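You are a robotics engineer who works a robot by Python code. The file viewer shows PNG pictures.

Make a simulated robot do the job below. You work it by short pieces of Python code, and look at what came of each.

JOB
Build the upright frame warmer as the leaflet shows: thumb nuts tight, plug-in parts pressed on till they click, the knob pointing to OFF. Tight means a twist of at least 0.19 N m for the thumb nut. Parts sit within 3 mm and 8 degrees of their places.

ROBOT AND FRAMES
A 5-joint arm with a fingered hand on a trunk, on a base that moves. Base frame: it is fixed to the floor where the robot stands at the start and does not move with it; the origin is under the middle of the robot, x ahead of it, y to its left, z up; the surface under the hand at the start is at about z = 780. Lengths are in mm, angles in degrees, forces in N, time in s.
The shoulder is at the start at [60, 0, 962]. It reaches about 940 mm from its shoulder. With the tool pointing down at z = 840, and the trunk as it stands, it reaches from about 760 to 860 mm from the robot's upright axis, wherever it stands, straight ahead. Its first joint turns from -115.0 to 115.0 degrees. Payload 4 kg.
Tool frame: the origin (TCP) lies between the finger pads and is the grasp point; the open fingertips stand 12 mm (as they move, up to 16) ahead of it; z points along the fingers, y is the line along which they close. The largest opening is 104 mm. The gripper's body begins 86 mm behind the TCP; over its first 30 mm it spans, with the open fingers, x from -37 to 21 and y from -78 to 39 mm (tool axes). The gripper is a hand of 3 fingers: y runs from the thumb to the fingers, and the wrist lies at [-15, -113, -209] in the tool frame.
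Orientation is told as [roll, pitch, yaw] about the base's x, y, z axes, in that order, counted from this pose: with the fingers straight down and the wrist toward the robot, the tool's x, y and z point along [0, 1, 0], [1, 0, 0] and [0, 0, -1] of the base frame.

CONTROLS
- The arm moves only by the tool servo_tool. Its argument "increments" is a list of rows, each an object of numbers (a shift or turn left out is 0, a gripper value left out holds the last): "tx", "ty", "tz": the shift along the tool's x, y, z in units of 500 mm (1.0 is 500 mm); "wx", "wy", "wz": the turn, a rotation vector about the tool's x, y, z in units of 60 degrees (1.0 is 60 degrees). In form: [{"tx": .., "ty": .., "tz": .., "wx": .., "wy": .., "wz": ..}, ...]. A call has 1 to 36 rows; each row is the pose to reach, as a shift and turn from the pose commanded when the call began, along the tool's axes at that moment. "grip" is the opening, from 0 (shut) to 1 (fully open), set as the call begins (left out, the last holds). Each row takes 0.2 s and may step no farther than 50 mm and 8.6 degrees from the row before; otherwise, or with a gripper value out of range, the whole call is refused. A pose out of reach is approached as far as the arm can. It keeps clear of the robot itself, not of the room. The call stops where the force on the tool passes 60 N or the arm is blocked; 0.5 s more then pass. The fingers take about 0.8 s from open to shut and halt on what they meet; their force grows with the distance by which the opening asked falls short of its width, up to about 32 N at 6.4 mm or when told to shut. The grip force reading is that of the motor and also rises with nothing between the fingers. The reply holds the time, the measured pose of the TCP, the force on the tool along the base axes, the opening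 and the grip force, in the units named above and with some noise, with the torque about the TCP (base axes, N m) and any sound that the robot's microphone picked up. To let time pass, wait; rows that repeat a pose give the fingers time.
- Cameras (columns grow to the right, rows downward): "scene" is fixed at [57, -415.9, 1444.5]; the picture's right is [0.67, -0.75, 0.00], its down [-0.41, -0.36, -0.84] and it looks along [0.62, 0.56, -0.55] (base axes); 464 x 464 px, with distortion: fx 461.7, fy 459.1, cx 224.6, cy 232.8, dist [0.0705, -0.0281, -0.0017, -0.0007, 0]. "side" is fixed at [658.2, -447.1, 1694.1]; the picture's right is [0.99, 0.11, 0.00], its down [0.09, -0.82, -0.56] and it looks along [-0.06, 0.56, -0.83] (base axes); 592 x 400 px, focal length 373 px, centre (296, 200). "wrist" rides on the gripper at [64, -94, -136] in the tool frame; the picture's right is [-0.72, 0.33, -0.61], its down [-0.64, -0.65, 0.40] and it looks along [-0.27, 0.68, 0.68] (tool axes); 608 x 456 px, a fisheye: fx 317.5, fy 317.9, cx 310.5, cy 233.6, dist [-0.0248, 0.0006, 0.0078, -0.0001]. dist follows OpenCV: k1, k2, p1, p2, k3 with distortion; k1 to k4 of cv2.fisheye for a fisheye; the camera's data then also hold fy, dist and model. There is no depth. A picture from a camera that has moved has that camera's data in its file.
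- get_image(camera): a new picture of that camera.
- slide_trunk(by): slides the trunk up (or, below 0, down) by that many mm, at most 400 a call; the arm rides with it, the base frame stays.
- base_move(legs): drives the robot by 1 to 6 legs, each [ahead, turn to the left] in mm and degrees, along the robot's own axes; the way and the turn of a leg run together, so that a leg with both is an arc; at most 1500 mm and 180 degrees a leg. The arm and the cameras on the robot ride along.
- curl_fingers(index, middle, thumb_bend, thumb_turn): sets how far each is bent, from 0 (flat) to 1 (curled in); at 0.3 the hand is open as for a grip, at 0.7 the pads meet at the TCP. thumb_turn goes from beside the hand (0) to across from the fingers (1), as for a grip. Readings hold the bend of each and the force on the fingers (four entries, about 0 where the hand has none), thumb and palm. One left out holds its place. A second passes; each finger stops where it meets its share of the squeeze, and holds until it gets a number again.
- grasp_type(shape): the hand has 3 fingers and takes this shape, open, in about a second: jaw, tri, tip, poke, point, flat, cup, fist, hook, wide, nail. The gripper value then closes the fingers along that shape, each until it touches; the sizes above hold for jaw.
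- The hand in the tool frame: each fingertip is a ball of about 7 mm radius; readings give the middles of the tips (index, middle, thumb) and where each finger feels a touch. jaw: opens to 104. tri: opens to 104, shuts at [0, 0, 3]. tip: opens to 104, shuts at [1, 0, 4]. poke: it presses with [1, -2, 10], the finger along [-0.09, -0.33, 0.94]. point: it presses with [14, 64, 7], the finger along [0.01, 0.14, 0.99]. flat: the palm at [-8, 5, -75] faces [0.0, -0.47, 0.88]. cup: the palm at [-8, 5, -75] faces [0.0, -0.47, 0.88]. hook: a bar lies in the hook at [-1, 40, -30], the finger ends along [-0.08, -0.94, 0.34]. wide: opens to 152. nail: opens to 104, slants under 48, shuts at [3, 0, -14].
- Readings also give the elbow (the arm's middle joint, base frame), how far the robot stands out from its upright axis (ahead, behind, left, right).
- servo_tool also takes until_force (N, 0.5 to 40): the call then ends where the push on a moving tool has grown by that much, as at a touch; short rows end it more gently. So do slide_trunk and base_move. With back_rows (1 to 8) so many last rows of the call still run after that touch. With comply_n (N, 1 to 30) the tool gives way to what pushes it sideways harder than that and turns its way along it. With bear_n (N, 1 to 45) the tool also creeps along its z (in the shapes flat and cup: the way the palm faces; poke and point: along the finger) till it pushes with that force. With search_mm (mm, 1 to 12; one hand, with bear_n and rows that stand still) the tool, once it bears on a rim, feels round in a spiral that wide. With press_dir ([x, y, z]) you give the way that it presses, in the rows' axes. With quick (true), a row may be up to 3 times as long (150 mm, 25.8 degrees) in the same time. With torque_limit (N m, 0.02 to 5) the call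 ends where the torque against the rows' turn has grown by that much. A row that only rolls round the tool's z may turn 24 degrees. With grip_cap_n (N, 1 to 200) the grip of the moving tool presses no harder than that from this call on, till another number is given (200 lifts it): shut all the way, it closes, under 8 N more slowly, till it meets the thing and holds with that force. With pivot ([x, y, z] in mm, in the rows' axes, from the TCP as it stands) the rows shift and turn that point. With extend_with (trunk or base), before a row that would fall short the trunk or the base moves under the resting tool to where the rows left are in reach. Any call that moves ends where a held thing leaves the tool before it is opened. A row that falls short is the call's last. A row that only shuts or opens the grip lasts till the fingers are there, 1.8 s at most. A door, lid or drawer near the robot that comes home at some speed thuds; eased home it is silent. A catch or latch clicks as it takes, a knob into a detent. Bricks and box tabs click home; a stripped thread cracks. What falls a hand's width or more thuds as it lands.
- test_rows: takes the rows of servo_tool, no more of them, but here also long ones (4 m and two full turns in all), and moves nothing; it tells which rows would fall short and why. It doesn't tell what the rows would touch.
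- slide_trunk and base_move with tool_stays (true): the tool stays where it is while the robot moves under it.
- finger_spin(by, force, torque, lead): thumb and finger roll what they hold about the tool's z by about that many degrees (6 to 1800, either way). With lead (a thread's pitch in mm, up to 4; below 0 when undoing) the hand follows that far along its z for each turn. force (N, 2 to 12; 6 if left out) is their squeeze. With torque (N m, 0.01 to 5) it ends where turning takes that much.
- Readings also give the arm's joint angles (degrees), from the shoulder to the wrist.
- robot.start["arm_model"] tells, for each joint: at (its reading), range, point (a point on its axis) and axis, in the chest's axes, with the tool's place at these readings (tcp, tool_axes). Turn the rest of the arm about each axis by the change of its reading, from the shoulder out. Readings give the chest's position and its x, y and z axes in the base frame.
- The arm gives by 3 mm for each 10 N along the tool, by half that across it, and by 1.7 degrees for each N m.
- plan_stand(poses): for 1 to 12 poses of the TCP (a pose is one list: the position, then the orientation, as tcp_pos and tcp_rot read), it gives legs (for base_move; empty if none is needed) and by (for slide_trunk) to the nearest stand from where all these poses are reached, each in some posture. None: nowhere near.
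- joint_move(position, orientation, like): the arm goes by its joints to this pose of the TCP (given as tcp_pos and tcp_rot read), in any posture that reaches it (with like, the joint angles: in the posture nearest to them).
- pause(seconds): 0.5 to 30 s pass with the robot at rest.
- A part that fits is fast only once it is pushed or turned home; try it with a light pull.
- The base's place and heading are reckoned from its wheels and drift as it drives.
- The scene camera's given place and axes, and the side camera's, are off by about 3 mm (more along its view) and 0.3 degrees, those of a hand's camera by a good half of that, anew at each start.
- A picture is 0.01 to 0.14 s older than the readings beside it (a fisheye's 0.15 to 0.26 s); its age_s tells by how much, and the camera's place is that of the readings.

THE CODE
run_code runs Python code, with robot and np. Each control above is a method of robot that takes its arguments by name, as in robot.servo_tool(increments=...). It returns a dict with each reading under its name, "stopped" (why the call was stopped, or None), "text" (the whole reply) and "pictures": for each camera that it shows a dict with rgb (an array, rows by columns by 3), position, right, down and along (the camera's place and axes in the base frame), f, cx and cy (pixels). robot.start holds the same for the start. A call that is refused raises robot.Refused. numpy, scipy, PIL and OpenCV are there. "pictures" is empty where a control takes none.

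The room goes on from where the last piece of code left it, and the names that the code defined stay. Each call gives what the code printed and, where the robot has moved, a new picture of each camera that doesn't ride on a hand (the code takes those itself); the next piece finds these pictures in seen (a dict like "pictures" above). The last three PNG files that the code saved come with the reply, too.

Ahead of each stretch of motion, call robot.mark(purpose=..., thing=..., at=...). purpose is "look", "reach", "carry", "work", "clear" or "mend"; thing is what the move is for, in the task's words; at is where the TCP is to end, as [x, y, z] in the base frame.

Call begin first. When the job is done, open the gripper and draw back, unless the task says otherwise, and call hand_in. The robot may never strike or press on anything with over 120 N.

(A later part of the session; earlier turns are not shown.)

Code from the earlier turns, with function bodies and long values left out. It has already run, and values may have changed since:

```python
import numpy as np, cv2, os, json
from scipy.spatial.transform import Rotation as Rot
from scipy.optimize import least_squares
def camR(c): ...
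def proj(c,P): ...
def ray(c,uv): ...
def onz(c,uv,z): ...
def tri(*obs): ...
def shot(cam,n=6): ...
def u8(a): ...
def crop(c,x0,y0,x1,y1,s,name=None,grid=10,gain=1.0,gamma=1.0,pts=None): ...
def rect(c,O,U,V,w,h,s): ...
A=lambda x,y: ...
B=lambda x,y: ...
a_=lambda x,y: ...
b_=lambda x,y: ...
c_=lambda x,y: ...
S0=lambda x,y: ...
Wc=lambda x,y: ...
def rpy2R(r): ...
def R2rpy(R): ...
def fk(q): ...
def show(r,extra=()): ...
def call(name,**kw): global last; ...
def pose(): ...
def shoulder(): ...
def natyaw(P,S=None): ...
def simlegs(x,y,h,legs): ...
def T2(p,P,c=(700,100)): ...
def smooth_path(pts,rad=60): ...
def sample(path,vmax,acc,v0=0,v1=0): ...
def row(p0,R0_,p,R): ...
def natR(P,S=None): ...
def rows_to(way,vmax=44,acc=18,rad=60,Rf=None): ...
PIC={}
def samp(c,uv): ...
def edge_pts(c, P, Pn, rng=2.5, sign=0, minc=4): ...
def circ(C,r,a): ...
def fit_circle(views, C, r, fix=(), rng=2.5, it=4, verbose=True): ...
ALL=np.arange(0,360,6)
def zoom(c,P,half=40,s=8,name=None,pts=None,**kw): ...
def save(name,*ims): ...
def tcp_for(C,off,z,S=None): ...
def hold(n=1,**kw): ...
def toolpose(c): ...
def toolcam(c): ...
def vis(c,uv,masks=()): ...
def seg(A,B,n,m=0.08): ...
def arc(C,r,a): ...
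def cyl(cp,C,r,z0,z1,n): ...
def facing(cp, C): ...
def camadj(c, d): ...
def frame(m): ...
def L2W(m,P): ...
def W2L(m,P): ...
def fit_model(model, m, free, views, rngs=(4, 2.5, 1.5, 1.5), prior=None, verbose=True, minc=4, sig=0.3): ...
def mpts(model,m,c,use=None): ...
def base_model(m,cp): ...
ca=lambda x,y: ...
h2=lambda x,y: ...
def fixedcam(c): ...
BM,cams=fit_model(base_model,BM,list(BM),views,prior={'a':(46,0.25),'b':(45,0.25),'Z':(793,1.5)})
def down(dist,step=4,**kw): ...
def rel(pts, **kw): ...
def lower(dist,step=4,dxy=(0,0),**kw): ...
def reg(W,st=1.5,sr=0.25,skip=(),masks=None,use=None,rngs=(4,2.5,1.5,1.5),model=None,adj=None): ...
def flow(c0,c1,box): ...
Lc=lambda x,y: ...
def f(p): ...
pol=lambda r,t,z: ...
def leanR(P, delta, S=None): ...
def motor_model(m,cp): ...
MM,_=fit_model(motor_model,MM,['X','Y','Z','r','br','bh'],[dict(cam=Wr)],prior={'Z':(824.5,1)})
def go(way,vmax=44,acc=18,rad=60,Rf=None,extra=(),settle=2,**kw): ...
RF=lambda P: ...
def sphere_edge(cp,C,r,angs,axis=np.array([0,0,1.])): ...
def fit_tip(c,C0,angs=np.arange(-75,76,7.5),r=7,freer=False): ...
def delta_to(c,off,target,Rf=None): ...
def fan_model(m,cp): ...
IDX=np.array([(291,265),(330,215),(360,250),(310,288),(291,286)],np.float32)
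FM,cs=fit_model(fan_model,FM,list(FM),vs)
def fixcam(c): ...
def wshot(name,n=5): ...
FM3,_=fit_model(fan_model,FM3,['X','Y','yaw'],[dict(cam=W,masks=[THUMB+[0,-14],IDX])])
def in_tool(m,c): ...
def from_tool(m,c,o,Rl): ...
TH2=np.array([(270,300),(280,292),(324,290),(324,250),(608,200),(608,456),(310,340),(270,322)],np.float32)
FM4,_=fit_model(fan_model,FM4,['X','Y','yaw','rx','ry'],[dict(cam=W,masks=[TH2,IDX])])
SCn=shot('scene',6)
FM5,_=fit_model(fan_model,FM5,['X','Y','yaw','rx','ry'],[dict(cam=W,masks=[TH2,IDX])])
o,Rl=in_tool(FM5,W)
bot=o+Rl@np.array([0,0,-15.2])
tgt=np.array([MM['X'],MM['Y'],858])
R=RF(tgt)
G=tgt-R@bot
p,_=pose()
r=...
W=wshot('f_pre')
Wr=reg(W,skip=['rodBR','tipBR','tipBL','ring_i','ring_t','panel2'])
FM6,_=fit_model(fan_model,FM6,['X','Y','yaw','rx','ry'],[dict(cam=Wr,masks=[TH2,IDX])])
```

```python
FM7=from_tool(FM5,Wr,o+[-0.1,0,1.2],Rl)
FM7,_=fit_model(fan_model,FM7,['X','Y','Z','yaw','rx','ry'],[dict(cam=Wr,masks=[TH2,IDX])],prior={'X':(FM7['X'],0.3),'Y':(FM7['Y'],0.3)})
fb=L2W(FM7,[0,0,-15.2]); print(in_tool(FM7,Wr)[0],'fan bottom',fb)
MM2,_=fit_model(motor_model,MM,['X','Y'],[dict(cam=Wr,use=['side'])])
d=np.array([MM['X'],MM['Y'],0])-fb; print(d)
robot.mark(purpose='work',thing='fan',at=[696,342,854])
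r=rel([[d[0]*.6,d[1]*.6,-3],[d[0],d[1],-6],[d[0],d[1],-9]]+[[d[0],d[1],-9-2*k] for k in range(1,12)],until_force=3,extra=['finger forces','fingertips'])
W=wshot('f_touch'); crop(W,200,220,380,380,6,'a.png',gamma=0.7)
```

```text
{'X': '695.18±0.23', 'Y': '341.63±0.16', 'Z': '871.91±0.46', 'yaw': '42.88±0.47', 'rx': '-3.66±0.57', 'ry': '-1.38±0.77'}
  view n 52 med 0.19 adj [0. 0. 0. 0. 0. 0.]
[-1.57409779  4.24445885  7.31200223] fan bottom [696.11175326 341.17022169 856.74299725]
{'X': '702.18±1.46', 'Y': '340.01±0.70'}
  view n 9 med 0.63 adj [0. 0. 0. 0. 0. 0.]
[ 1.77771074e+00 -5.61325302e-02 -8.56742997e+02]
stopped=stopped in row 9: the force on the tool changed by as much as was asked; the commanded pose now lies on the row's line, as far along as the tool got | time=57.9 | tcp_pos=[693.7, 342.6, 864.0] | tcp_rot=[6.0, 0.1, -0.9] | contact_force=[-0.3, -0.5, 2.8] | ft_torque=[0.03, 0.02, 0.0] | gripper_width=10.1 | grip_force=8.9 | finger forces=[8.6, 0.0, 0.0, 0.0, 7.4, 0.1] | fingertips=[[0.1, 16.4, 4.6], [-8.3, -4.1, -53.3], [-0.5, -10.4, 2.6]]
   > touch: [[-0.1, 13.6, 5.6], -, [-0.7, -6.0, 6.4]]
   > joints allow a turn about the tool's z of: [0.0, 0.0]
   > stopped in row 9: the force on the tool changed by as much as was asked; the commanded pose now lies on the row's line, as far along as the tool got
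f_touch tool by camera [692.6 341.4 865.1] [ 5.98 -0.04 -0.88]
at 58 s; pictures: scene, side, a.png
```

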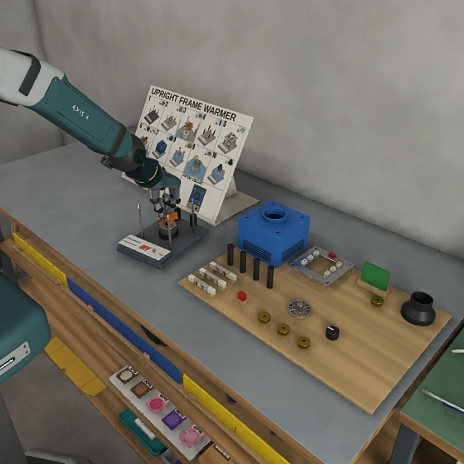

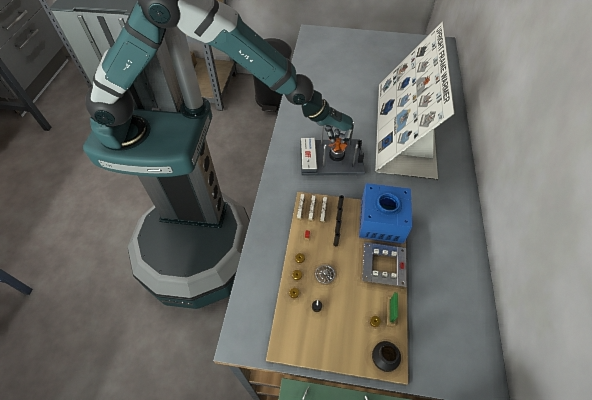

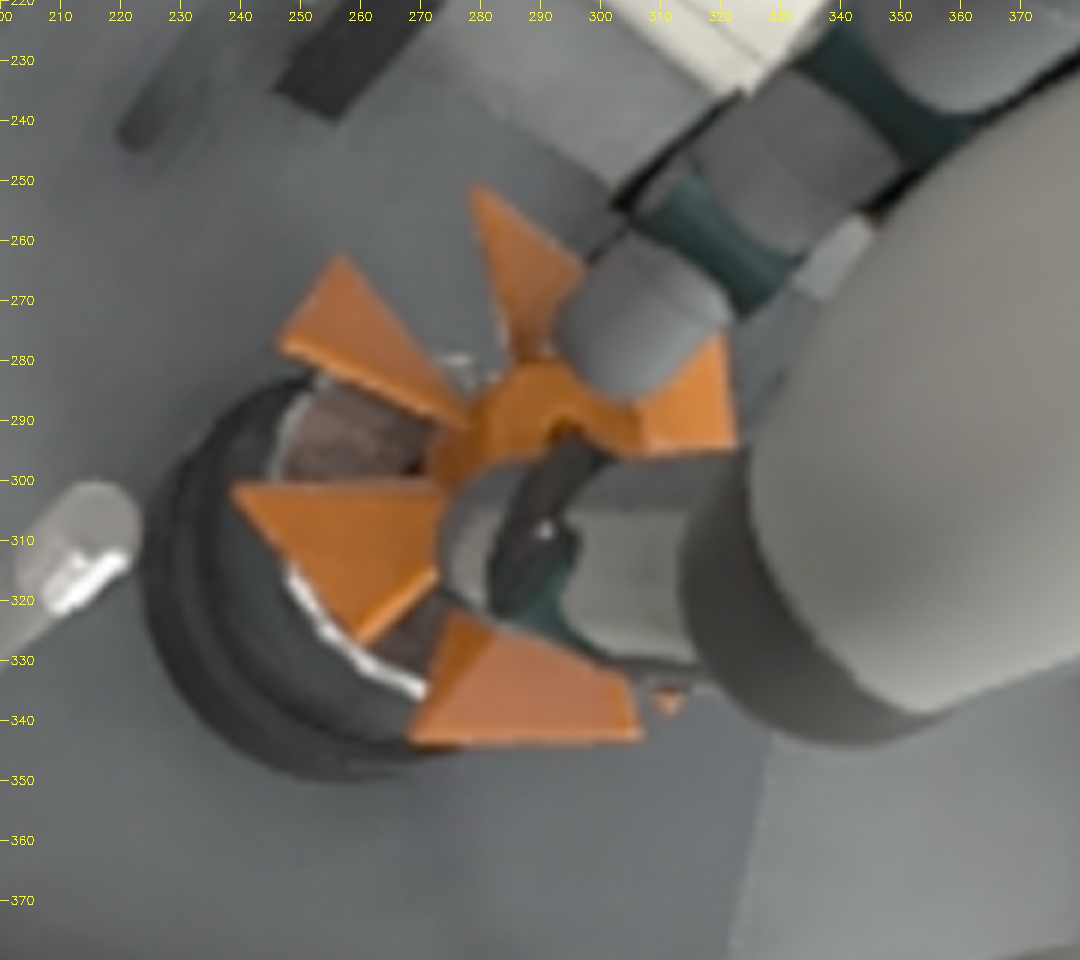

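```python
Wr=reg(W,skip=['rodBR','tipBR','tipBL','ring_i','ring_t','panel2'])
o7,Rl7=in_tool(FM7,PIC['f_pre']); o7=np.array([-1.57,4.24,7.3]); FM8=from_tool(FM7,Wr,o7,Rl7)
FM8,_=fit_model(fan_model,FM8,['X','Y','Z','yaw','rx','ry'],[dict(cam=Wr,masks=[TH2,IDX])],prior={'Z':(FM8['Z'],0.5)})
print(in_tool(FM8,Wr)[0],'fan bottom',L2W(FM8,[0,0,-15.2]),'motor',MM['X'],MM['Y'],MM['Z'])
mt=fit_circle([(Wr,np.r_[np.arange(150,200,4),np.arange(75,115,4)],1)],[MM['X'],MM['Y'],MM['Z']-0.5],20.2,fix='zr')
crop(Wr,200,220,380,380,6,'a.png',gamma=0.7,pts=np.r_[mpts(fan_model,FM8,Wr),circ([MM['X'],MM['Y'],MM['Z']-0.5],20.2,ALL)])
```

```text
{}
  view n 115 med 0.15 adj [ 0.57  0.54 -0.47 -0.07  0.09  0.03]
  tool [693.13 341.91 864.59] [ 5.91  0.05 -0.85]
{'X': '696.90±0.27', 'Y': '341.02±0.16', 'Z': '857.47±0.43', 'yaw': '43.49±0.42', 'rx': '-3.49±0.63', 'ry': '-1.76±0.74'}
  view n 51 med 0.23 adj [0. 0. 0. 0. 0. 0.]
[-1.55965217  3.78345935  6.98429273] fan bottom [697.871897   340.66700888 842.30921029] motor 697.8894639954012 341.11408915943684 828.2999981084671
circle [697.86 341.6  827.8   20.2 ] n 23 med 0.24
at 58 s; pictures: a.png
```

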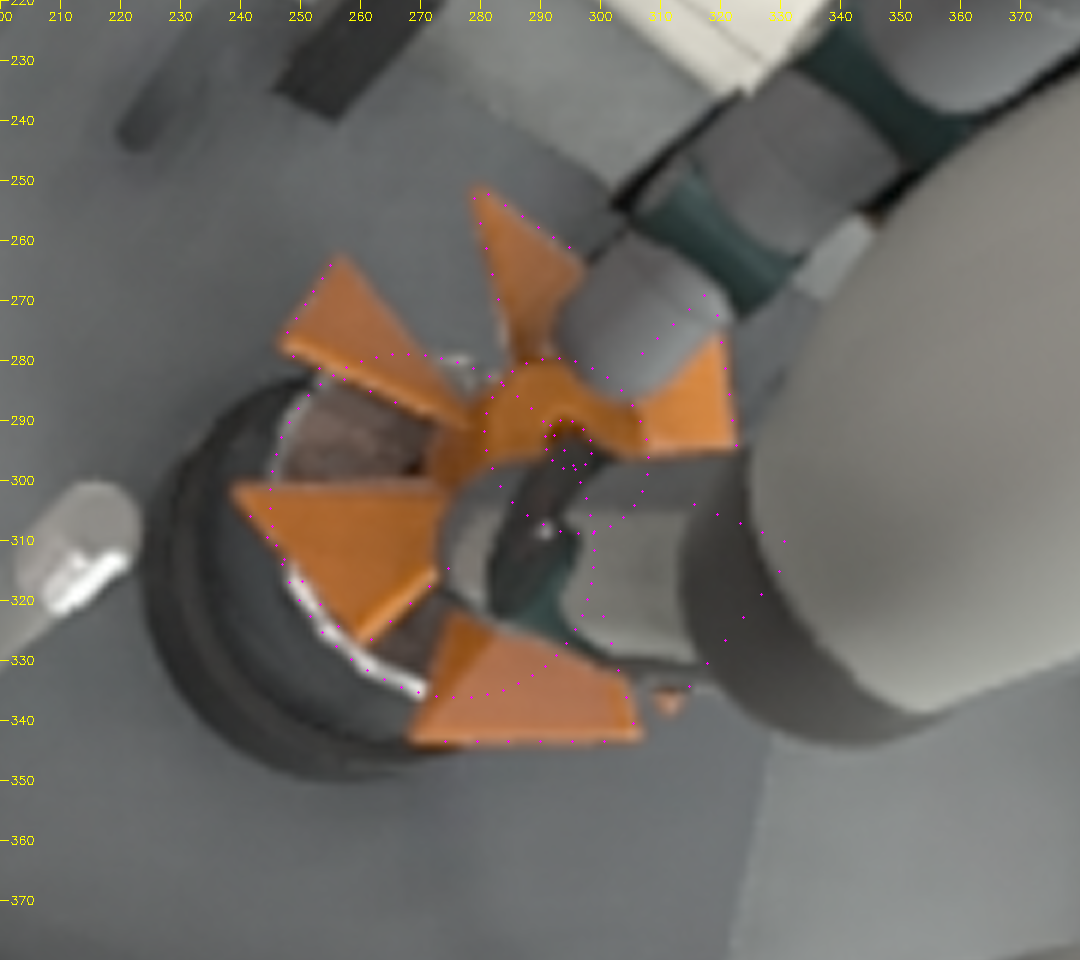

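```python
r=rel([[0,0.6,-0.5]]+[[0,0.6,-0.5-1.5*k] for k in range(1,13)],until_force=11,extra=['finger forces','fingertips'])
W=wshot('f_touch2'); crop(W,200,220,380,380,6,'a.png',gamma=0.7)
```

```text
stopped=stopped in row 7: the force on the tool changed by as much as was asked; the commanded pose now lies on the row's line, as far along as the tool got | time=59.9 | tcp_pos=[694.9, 343.1, 864.8] | tcp_rot=[6.0, -0.6, -0.9] | contact_force=[0.0, 0.4, 2.9] | ft_torque=[-0.04, -0.01, 0.02] | gripper_width=12.3 | grip_force=4.7 | finger forces=[11.1, 0.0, 0.1, 0.0, 11.0, 0.0] | fingertips=[[0.1, 16.4, 4.6], [-8.0, -3.9, -56.9], [1.6, -10.5, 3.1]]
   > touch: [[0.6, 12.9, 6.0], -, [0.2, -6.9, 6.5]]
   > joints allow a turn about the tool's z of: [0.0, 0.0]
   > stopped in row 7: the force on the tool changed by as much as was asked; the commanded pose now lies on the row's line, as far along as the tool got
f_touch2 tool by camera [694.4 341.8 865.2] [ 6.03 -0.45 -0.9 ]
at 60 s; pictures: scene, side, a.png
```

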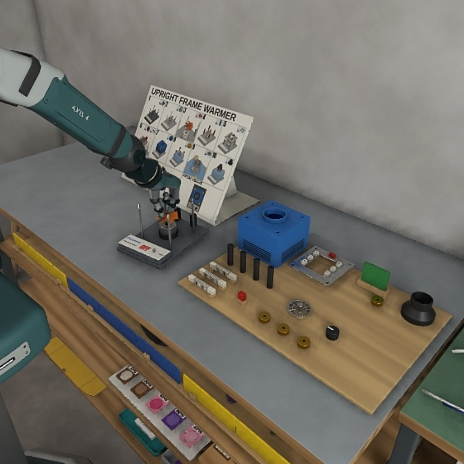

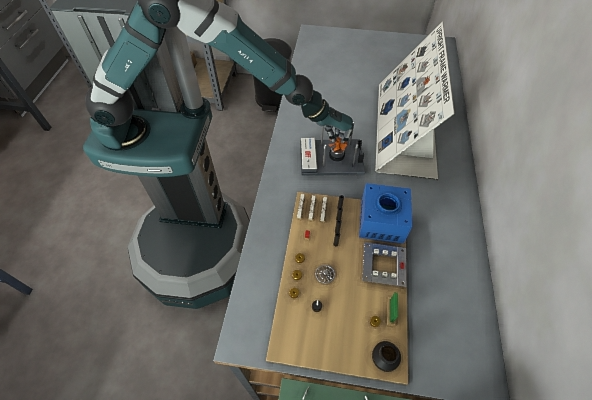

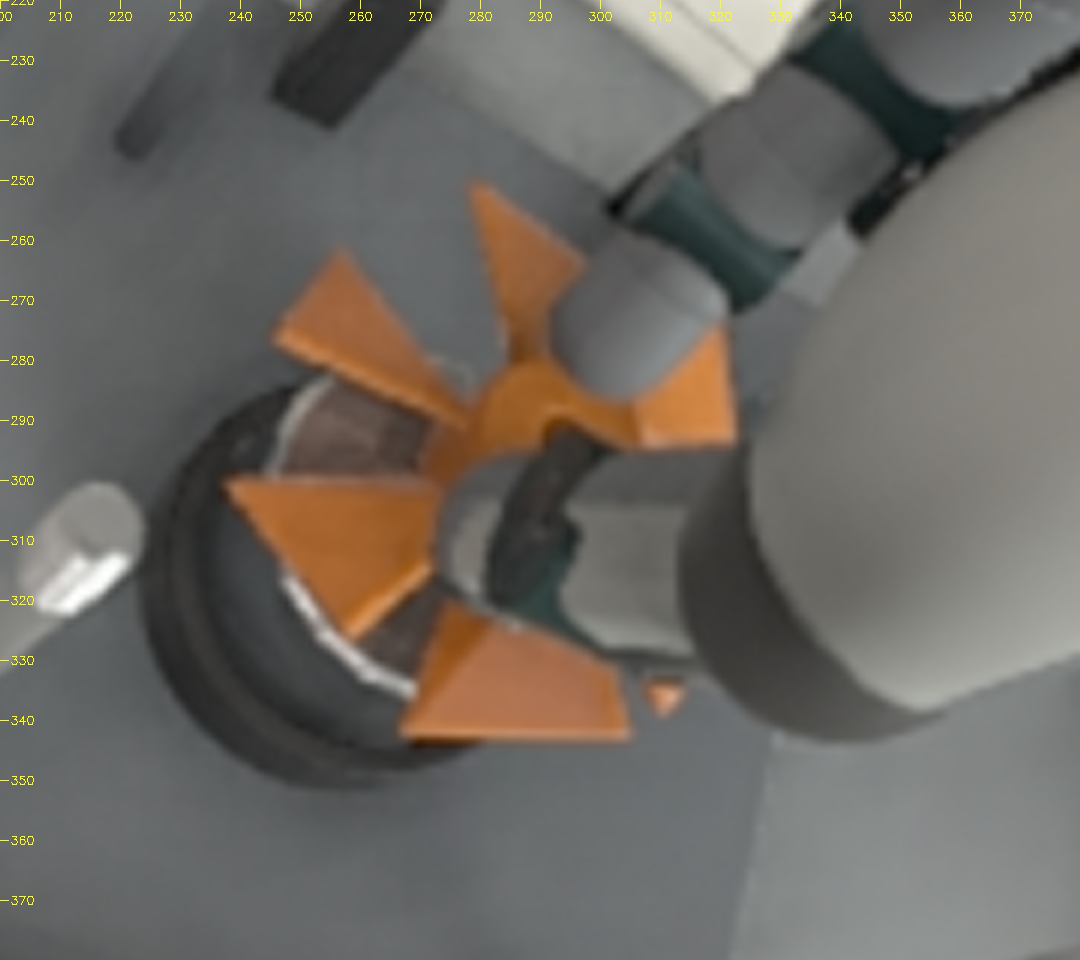

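```python
def search(mm,n,**kw):
    _,R=pose(); pd=[float(x) for x in R.T@np.array([0,0,-1.])]
    r=call('servo_tool',increments=[dict(tx=0.0)]*3,bear_n=n,search_mm=mm,press_dir=pd,**kw); show(r,['finger forces','fingertips']); return r
r=search(2.5,20)
W=wshot('f_s'); crop(W,200,220,380,380,6,'a.png',gamma=0.7)
```

```text
stopped=None | time=76.6 | tcp_pos=[695.4, 347.6, 861.7] | tcp_rot=[6.1, 0.8, -0.9] | contact_force=[-1.9, -1.3, 7.0] | ft_torque=[-0.03, 0.02, -0.04] | gripper_width=9.0 | grip_force=14.0 | finger forces=[10.8, 0.1, 0.0, 0.1, 15.4, 0.0] | fingertips=[[1.3, 10.2, 1.9], [-8.0, -2.7, -59.1], [-1.1, -5.2, 1.1]]
   > mean force: [-0.48, 0.8, 5.5]
   > touch: [[-1.3, 10.5, 7.7], -, [-4.8, -6.4, 8.8]]
   > joints allow a turn about the tool's z of: [0.0, 0.0]
   > the tool went since the first touch: [2.1, 4.1, -2.0]
f_s tool by camera [696.1 347.6 863.1] [ 6.18  0.84 -0.92]
at 77 s; pictures: scene, side, a.png
```

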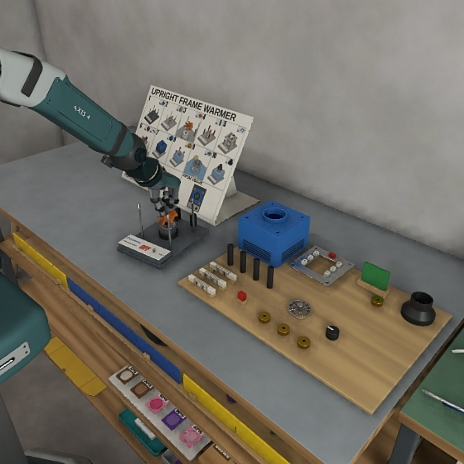

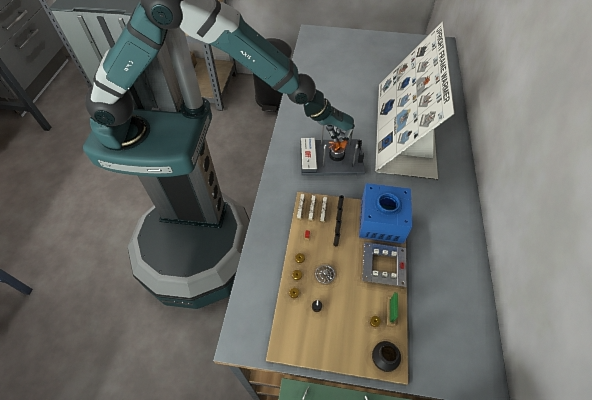

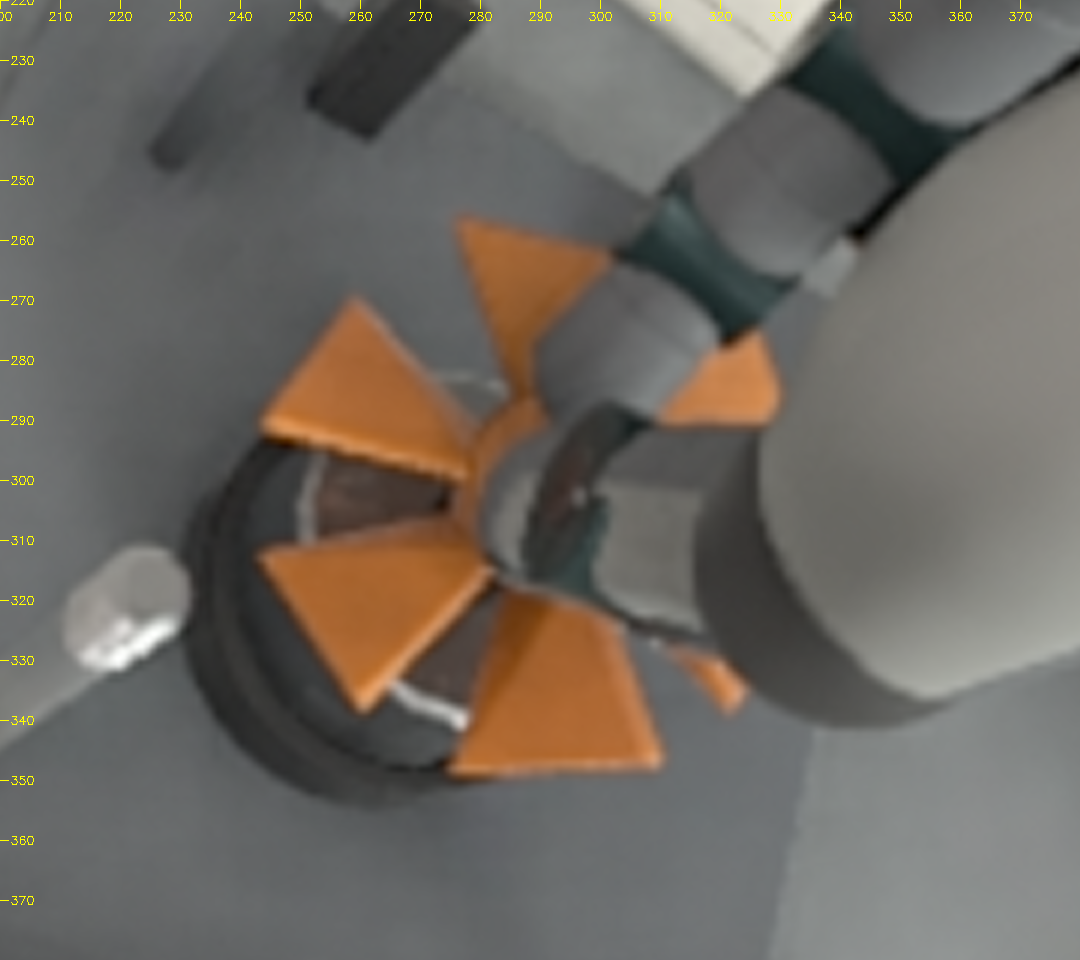

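```python
Wr=reg(W,skip=['rodBR','tipBR','tipBL','ring_i','ring_t','panel2'])
SCn=shot('scene',10); SDn=shot('side',10)
save('b.png',crop(SCn,140,190,195,245,14,gamma=0.7),crop(SDn,315,120,365,170,15,gamma=0.7))
cz=lambda x,y:(200+x/6,220+y/6)
# previous picture tells which corner is which
c0=PIC['f_touch']
for k in range(6):
    print(k,proj(c0,L2W(FM8,pol(FM['r1'],60*k,FM['z1']))).round(),proj(c0,L2W(FM8,pol(FM['r1'],60*k+FM['t2'],FM['z2']))).round())
```

```text
{}
  view n 108 med 0.15 adj [-0.94 -0.96 -0.55 -0.07  0.07  0.01]
  tool [695.12 346.67 862.51] [ 6.11  0.91 -0.9 ]
0 [278. 250.] [297. 262.]
1 [245. 277.] [256. 261.]
2 [259. 327.] [238. 301.]
3 [306. 342.] [268. 342.]
4 [332. 310.] [311. 337.]
5 [318. 267.] [323. 298.]
at 77 s; pictures: b.png
```

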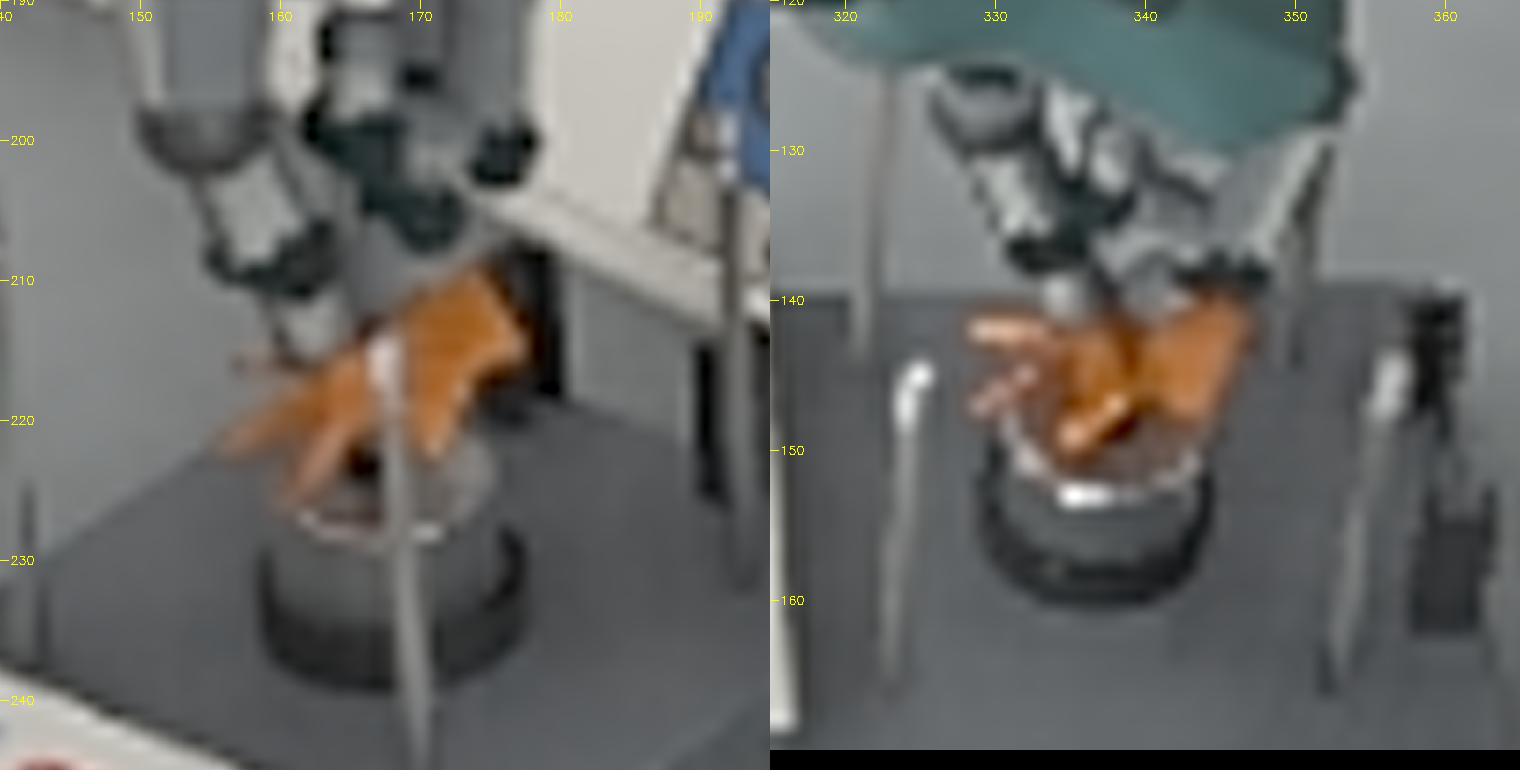

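```python
cor={(0,'t'):cz(456,216),(0,'l'):cz(615,257),(1,'t'):cz(260,428),(1,'l'):cz(357,295),(2,'t'):cz(362,715),(2,'l'):cz(257,553),(3,'t'):cz(662,765),(3,'l'):cz(447,773),(4,'l'):cz(733,712),(5,'t'):cz(758,328)}
def cpt(k): return pol(FM['r1'],60*k[0]+(0 if k[1]=='t' else FM['t2']),FM['z1'] if k[1]=='t' else FM['z2'])
keys=['X','Y','Z','rx','ry','yaw']
def f(x):
    m=dict(FM8); m.update(zip(keys,x)); return np.concatenate([proj(Wr,L2W(m,cpt(k)))-uv for k,uv in cor.items()])
s=least_squares(f,[FM8[k] for k in keys],loss='soft_l1'); print(s.x.round(1),s.fun.round(1))
FM9=dict(FM8); FM9.update(zip(keys,s.x))
TH3=np.array([(279,295),(288,284),(288,270),(320,245),(328,288),(608,200),(608,456),(320,330),(300,320),(280,314)],np.float32)
FM9,_=fit_model(fan_model,FM9,keys,[dict(cam=Wr,masks=[TH3],skip=['hub','hole'])],rngs=(2,1.5,1.5))
ax=frame(FM9)[1][:,2]; print('axis',ax.round(3),np.degrees(np.arccos(ax[2])),'top',L2W(FM9,[0,0,0]),'bottom',L2W(FM9,[0,0,-15.2]))
p,R=toolpose(Wr); tp=p+W['tips']@R.T; print(tp.round(1),W2L(FM9,tp).round(1))
print('low corners',L2W(FM9,[cpt((k,'l')) for k in range(6)]).round(1))
print('shaft top in fan frame',[W2L(FM9,[697.9,341.3,z]).round(1) for z in (841,842,843,844,845)])
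crop(Wr,200,220,380,380,6,'a.png',gamma=0.7,pts=mpts(fan_model,FM9,Wr))
```

```text
[695.4 344.1 854.1 -20.9  -1.9  47.6] [ 0.6  0.2  0.8 -0.4  0.6 -0.5 -0.6  0.2 -0.1 -0.3  0.3  0.5 -0.3  0.7
  0.8  0.2 -1.   0.5 -3.5 -7.9]
{'X': '695.42±0.31', 'Y': '344.70±0.27', 'Z': '854.64±0.59', 'rx': '-21.67±0.85', 'ry': '0.14±0.77', 'yaw': '47.61±0.42'}
  view n 48 med 0.1 adj [0. 0. 0. 0. 0. 0.]
axis [-0.271  0.251  0.929] 21.674869030674447 top [695.42479113 344.69906492 854.63709057] bottom [699.54815445 340.88929158 840.51181174]
[[705.3 348.  860.6]
 [693.1 332.5 920.5]
 [689.9 345.8 861.4]] [[  9.1  -6.9   3.7]
 [-10.8 -30.4  58.7]
 [ -3.    2.    8. ]]
low corners [[728.2 347.  847.4]
 [710.4 368.7 836.4]
 [681.7 362.6 829.7]
 [670.8 334.8 834. ]
 [688.6 313.2 845. ]
 [717.3 319.3 851.7]]
shaft top in fan frame [array([ -0.8,   1.2, -14.2]), array([ -0.8,   0.8, -13.3]), array([ -0.8,   0.5, -12.3]), array([ -0.8,   0.1, -11.4]), array([ -0.8,  -0.3, -10.5])]
at 77 s; pictures: a.png
```

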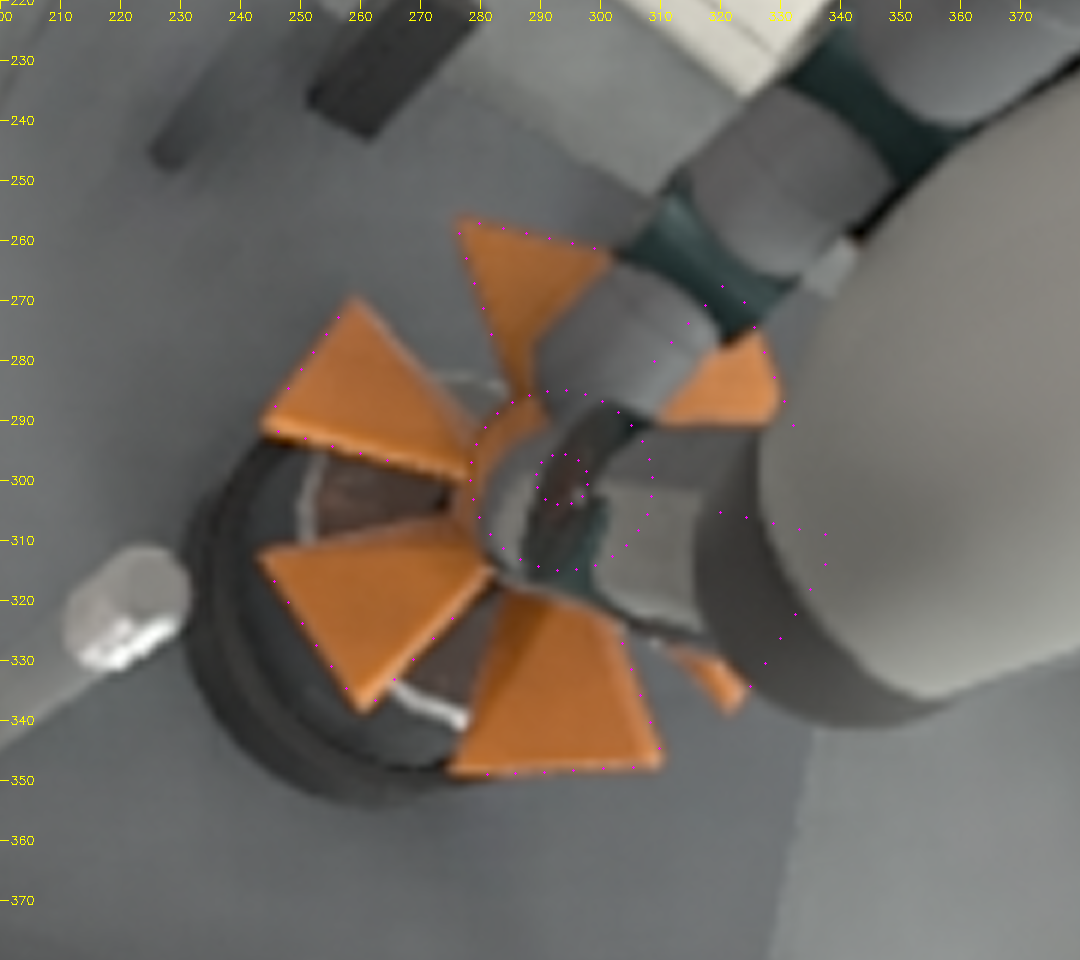

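```python
robot.mark(purpose='mend',thing='fan',at=[698,343,864])
def pdown(): return [float(x) for x in pose()[1].T@np.array([0,0,-1.])]
r=rel([[2.7*k/5,-4.2*k/5,0.3*k] for k in (1,2,3,4,5,5,5)],bear_n=6,press_dir=pdown(),extra=['finger forces','fingertips'])
def fanfit(name,m0,rngs=(6,4,2.5,1.5,1.5)):
    W=wshot(name); Wr=reg(W,skip=['rodBR','tipBR','tipBL','ring_i','ring_t','panel2']); best=None
    m,_=fit_model(fan_model,m0,keys,[dict(cam=Wr,masks=[TH3],skip=['hub','hole'])],rngs=rngs,prior={'Z':(m0['Z'],3)})
    ax=frame(m)[1][:,2]; print('axis',ax.round(3),np.degrees(np.arccos(ax[2])).round(1),'top',L2W(m,[0,0,0]).round(1),'bottom',L2W(m,[0,0,-15.2]).round(1))
    p,R=toolpose(Wr); tp=p+W['tips']@R.T; print('tips',tp[[0,2]].round(1))
    SCn=shot('scene',4); SDn=shot('side',4)
    save('a.png',crop(Wr,215,235,355,365,6,gamma=0.7,pts=mpts(fan_model,m,Wr)),np.vstack([crop(SCn,145,200,190,240,10,gamma=0.7),crop(SDn,315,128,360,166,10,gamma=0.7)]))
    return m,Wr
m0=dict(FM9); m0.update(X=697,Y=342.5,Z=856.5,rx=-8)
FMa,Wr=fanfit('f_m1',m0)
```

```text
stopped=None | time=78.2 | tcp_pos=[697.4, 345.6, 862.6] | tcp_rot=[6.0, 0.8, -1.0] | contact_force=[-3.6, 2.5, 6.0] | ft_torque=[0.04, 0.07, -0.02] | gripper_width=8.9 | grip_force=13.7 | finger forces=[12.3, 0.0, 0.1, 0.1, 16.3, 0.0] | fingertips=[[1.3, 10.2, 1.9], [-8.0, -2.7, -59.1], [-1.1, -5.2, 1.1]]
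   > mean force: [-4.02, 2.46, 5.26]
   > touch: [[-1.5, 10.2, 7.7], -, [-4.0, -5.3, 9.0]]
   > joints allow a turn about the tool's z of: [0.0, 0.0]
f_m1 tool by camera [697.  344.3 862.9] [ 5.96  0.87 -0.96]
{}
  view n 112 med 0.16 adj [-0.29  0.38 -0.63  0.08  0.07  0.  ]
  tool [696.76 344.71 862.28] [ 6.04  0.94 -0.96]
{'X': '696.63±0.32', 'Y': '342.53±0.25', 'Z': '854.64±0.60', 'rx': '-15.42±1.05', 'ry': '-2.44±0.74', 'yaw': '47.71±0.41'}
  view n 45 med 0.09 adj [0. 0. 0. 0. 0. 0.]
axis [-0.224  0.149  0.963] 15.6 top [696.6 342.5 854.6] bottom [700.  340.3 840. ]
tips [[707.  346.  860.4]
 [691.5 343.8 861.2]]
at 78 s; pictures: scene, side, a.png
```

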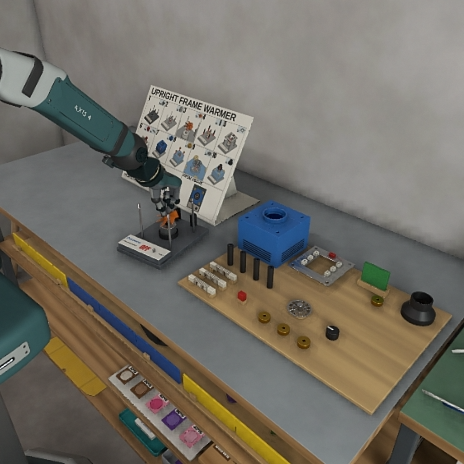

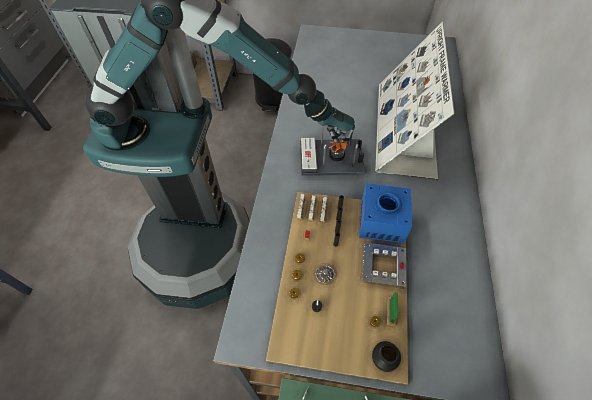

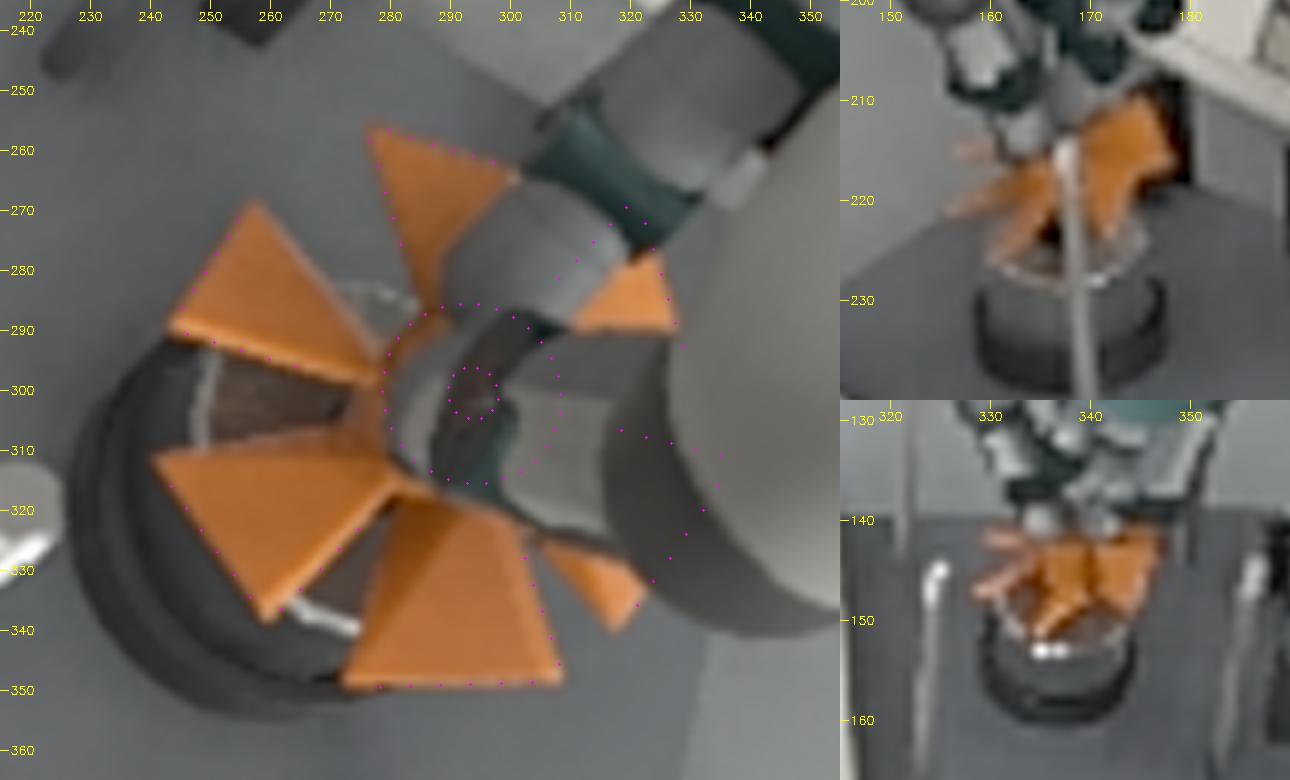

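```python
def rows_pivot(piv,rotvec_deg,shift,n,hold_n=2):
    p0,Rc=pose(); rows=[]
    for k in list(range(1,n+1))+[n]*hold_n:
        Q=Rot.from_rotvec(np.radians(rotvec_deg)*k/n).as_matrix()
        rows.append(row(p0,Rc,np.asarray(piv)+Q@(p0-np.asarray(piv))+np.asarray(shift)*k/n,Q@Rc))
    return rows
az=np.radians(7.4); axp=np.array([-np.sin(az),np.cos(az),0])
piv=np.array([698.5,341,843])+(pose()[0]-toolpose(Wr)[0])
rows=rows_pivot(piv,axp*11.5,[-0.6,-3.2,0],7)
r=call('servo_tool',increments=rows,bear_n=6,press_dir=pdown()); show(r,['finger forces','fingertips'])
m0=dict(FMa); m0.update(X=698.5,Y=341.3,Z=855,rx=-2,ry=0)
TH3=np.array([(277,295),(286,284),(286,270),(320,245),(328,288),(608,200),(608,456),(320,330),(300,322),(278,314)],np.float32)
FMb,Wr=fanfit('f_m2',m0)
```

```text
stopped=None | time=80.4 | tcp_pos=[701.9, 343.4, 854.4] | tcp_rot=[4.3, 12.3, -1.3] | contact_force=[-0.3, 2.4, 1.7] | ft_torque=[0.09, 0.04, 0.0] | gripper_width=8.9 | grip_force=13.4 | finger forces=[17.8, 0.0, 0.0, 0.0, 15.1, 0.0] | fingertips=[[1.3, 10.2, 1.9], [-8.0, -2.7, -59.1], [-1.1, -5.2, 1.1]]
   > mean force: [-0.54, 3.01, 2.26]
   > touch: [[-0.8, 10.0, 8.9], -, [-3.9, -6.5, 8.9]]
   > joints allow a turn about the tool's z of: [0.0, 0.0]
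f_m2 tool by camera [700.6 342.5 854.8] [ 4.23 12.37 -1.35]
{}
  view n 110 med 0.18 adj [-0.37  0.35  0.81 -0.05  0.04  0.03]
  tool [700.26 342.82 855.63] [ 4.18 12.41 -1.33]
{'X': '698.78±0.20', 'Y': '340.15±0.21', 'Z': '848.35±0.61', 'rx': '-0.18±0.94', 'ry': '2.49±0.60', 'yaw': '46.90±0.30'}
  view n 46 med 0.08 adj [0. 0. 0. 0. 0. 0.]
axis [0.027 0.034 0.999] 2.5 top [698.8 340.1 848.3] bottom [698.4 339.6 833.2]
tips [[709.9 344.  851.7]
 [694.9 341.9 855.6]]
at 80 s; pictures: scene, side, a.png
```

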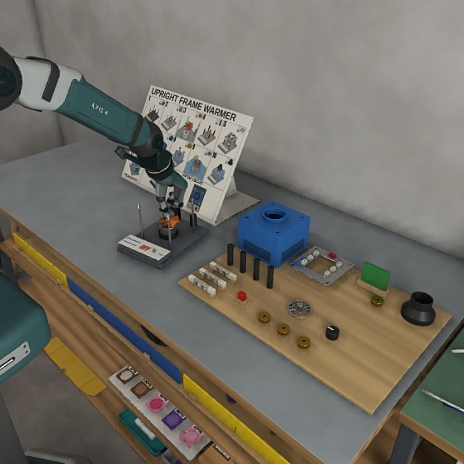

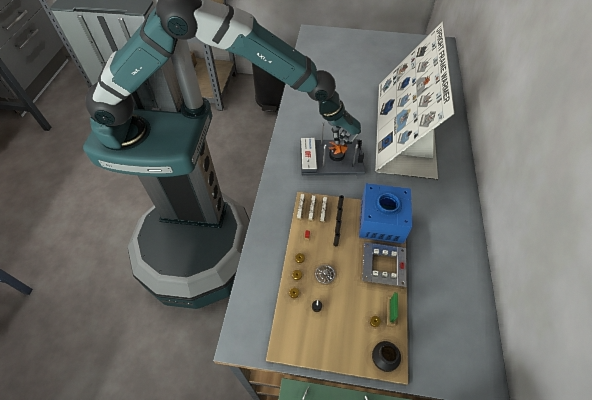

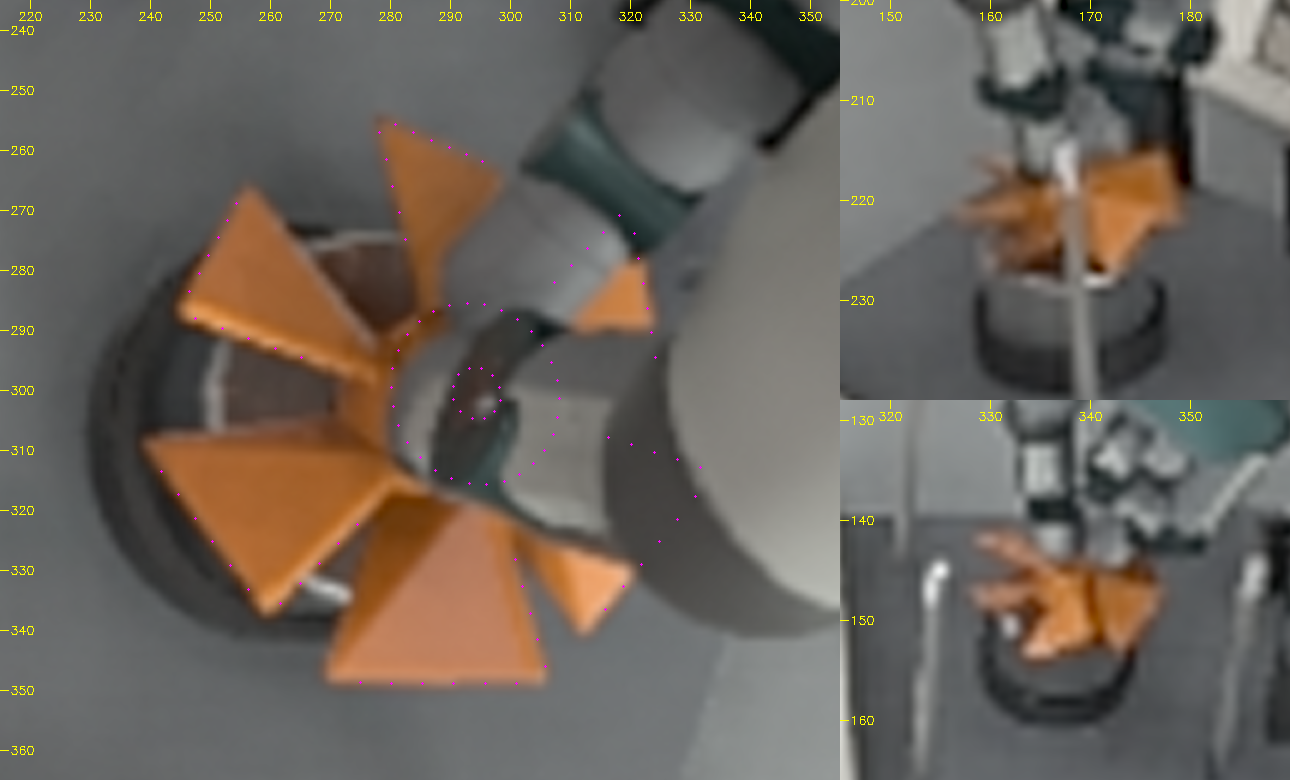

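```python
robot.mark(purpose='work',thing='fan',at=[701,344,853])
r=rel([[-0.2,0.8,-0.5]]+[[-0.2-0.1*k,0.8,-0.5-1.5*k] for k in range(1,10)],until_force=24,extra=['finger forces','fingertips'])
m0=dict(FMb); m0.update(Z=847.5)
FMc,Wr=fanfit('f_m3',m0,rngs=(3,2,1.5))
```

```text
stopped=None | time=82.6 | tcp_pos=[702.9, 342.1, 851.9] | tcp_rot=[4.5, 11.8, -1.2] | contact_force=[-0.9, -0.5, 24.2] | ft_torque=[-0.03, 0.07, -0.04] | gripper_width=9.5 | grip_force=14.1 | finger forces=[15.1, 0.0, 0.0, 0.0, 24.3, 0.0] | fingertips=[[1.4, 8.6, 2.2], [-8.0, -2.7, -59.1], [-1.1, -5.2, 1.1]]
   > touch: [[0.6, 9.1, 9.2], -, [-2.7, -6.5, 8.9]]
   > joints allow a turn about the tool's z of: [0.0, 0.0]
   > heard: snap
f_m3 tool by camera [701.1 340.6 852.5] [ 4.35 11.76 -1.23]
{}
  view n 110 med 0.22 adj [-0.37  2.13 -0.   -0.    0.08 -0.09]
  tool [700.74 342.68 852.48] [ 4.35 11.84 -1.32]
{'X': '698.66±0.21', 'Y': '339.75±0.23', 'Z': '844.87±0.63', 'rx': '0.16±0.95', 'ry': '-0.33±0.62', 'yaw': '48.24±0.30'}
  view n 46 med 0.1 adj [0. 0. 0. 0. 0. 0.]
axis [-0.002 -0.006  1.   ] 0.4 top [698.7 339.8 844.9] bottom [698.7 339.8 829.7]
tips [[708.8 344.1 848.7]
 [695.4 341.8 852.4]]
at 83 s; pictures: scene, side, a.png
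```

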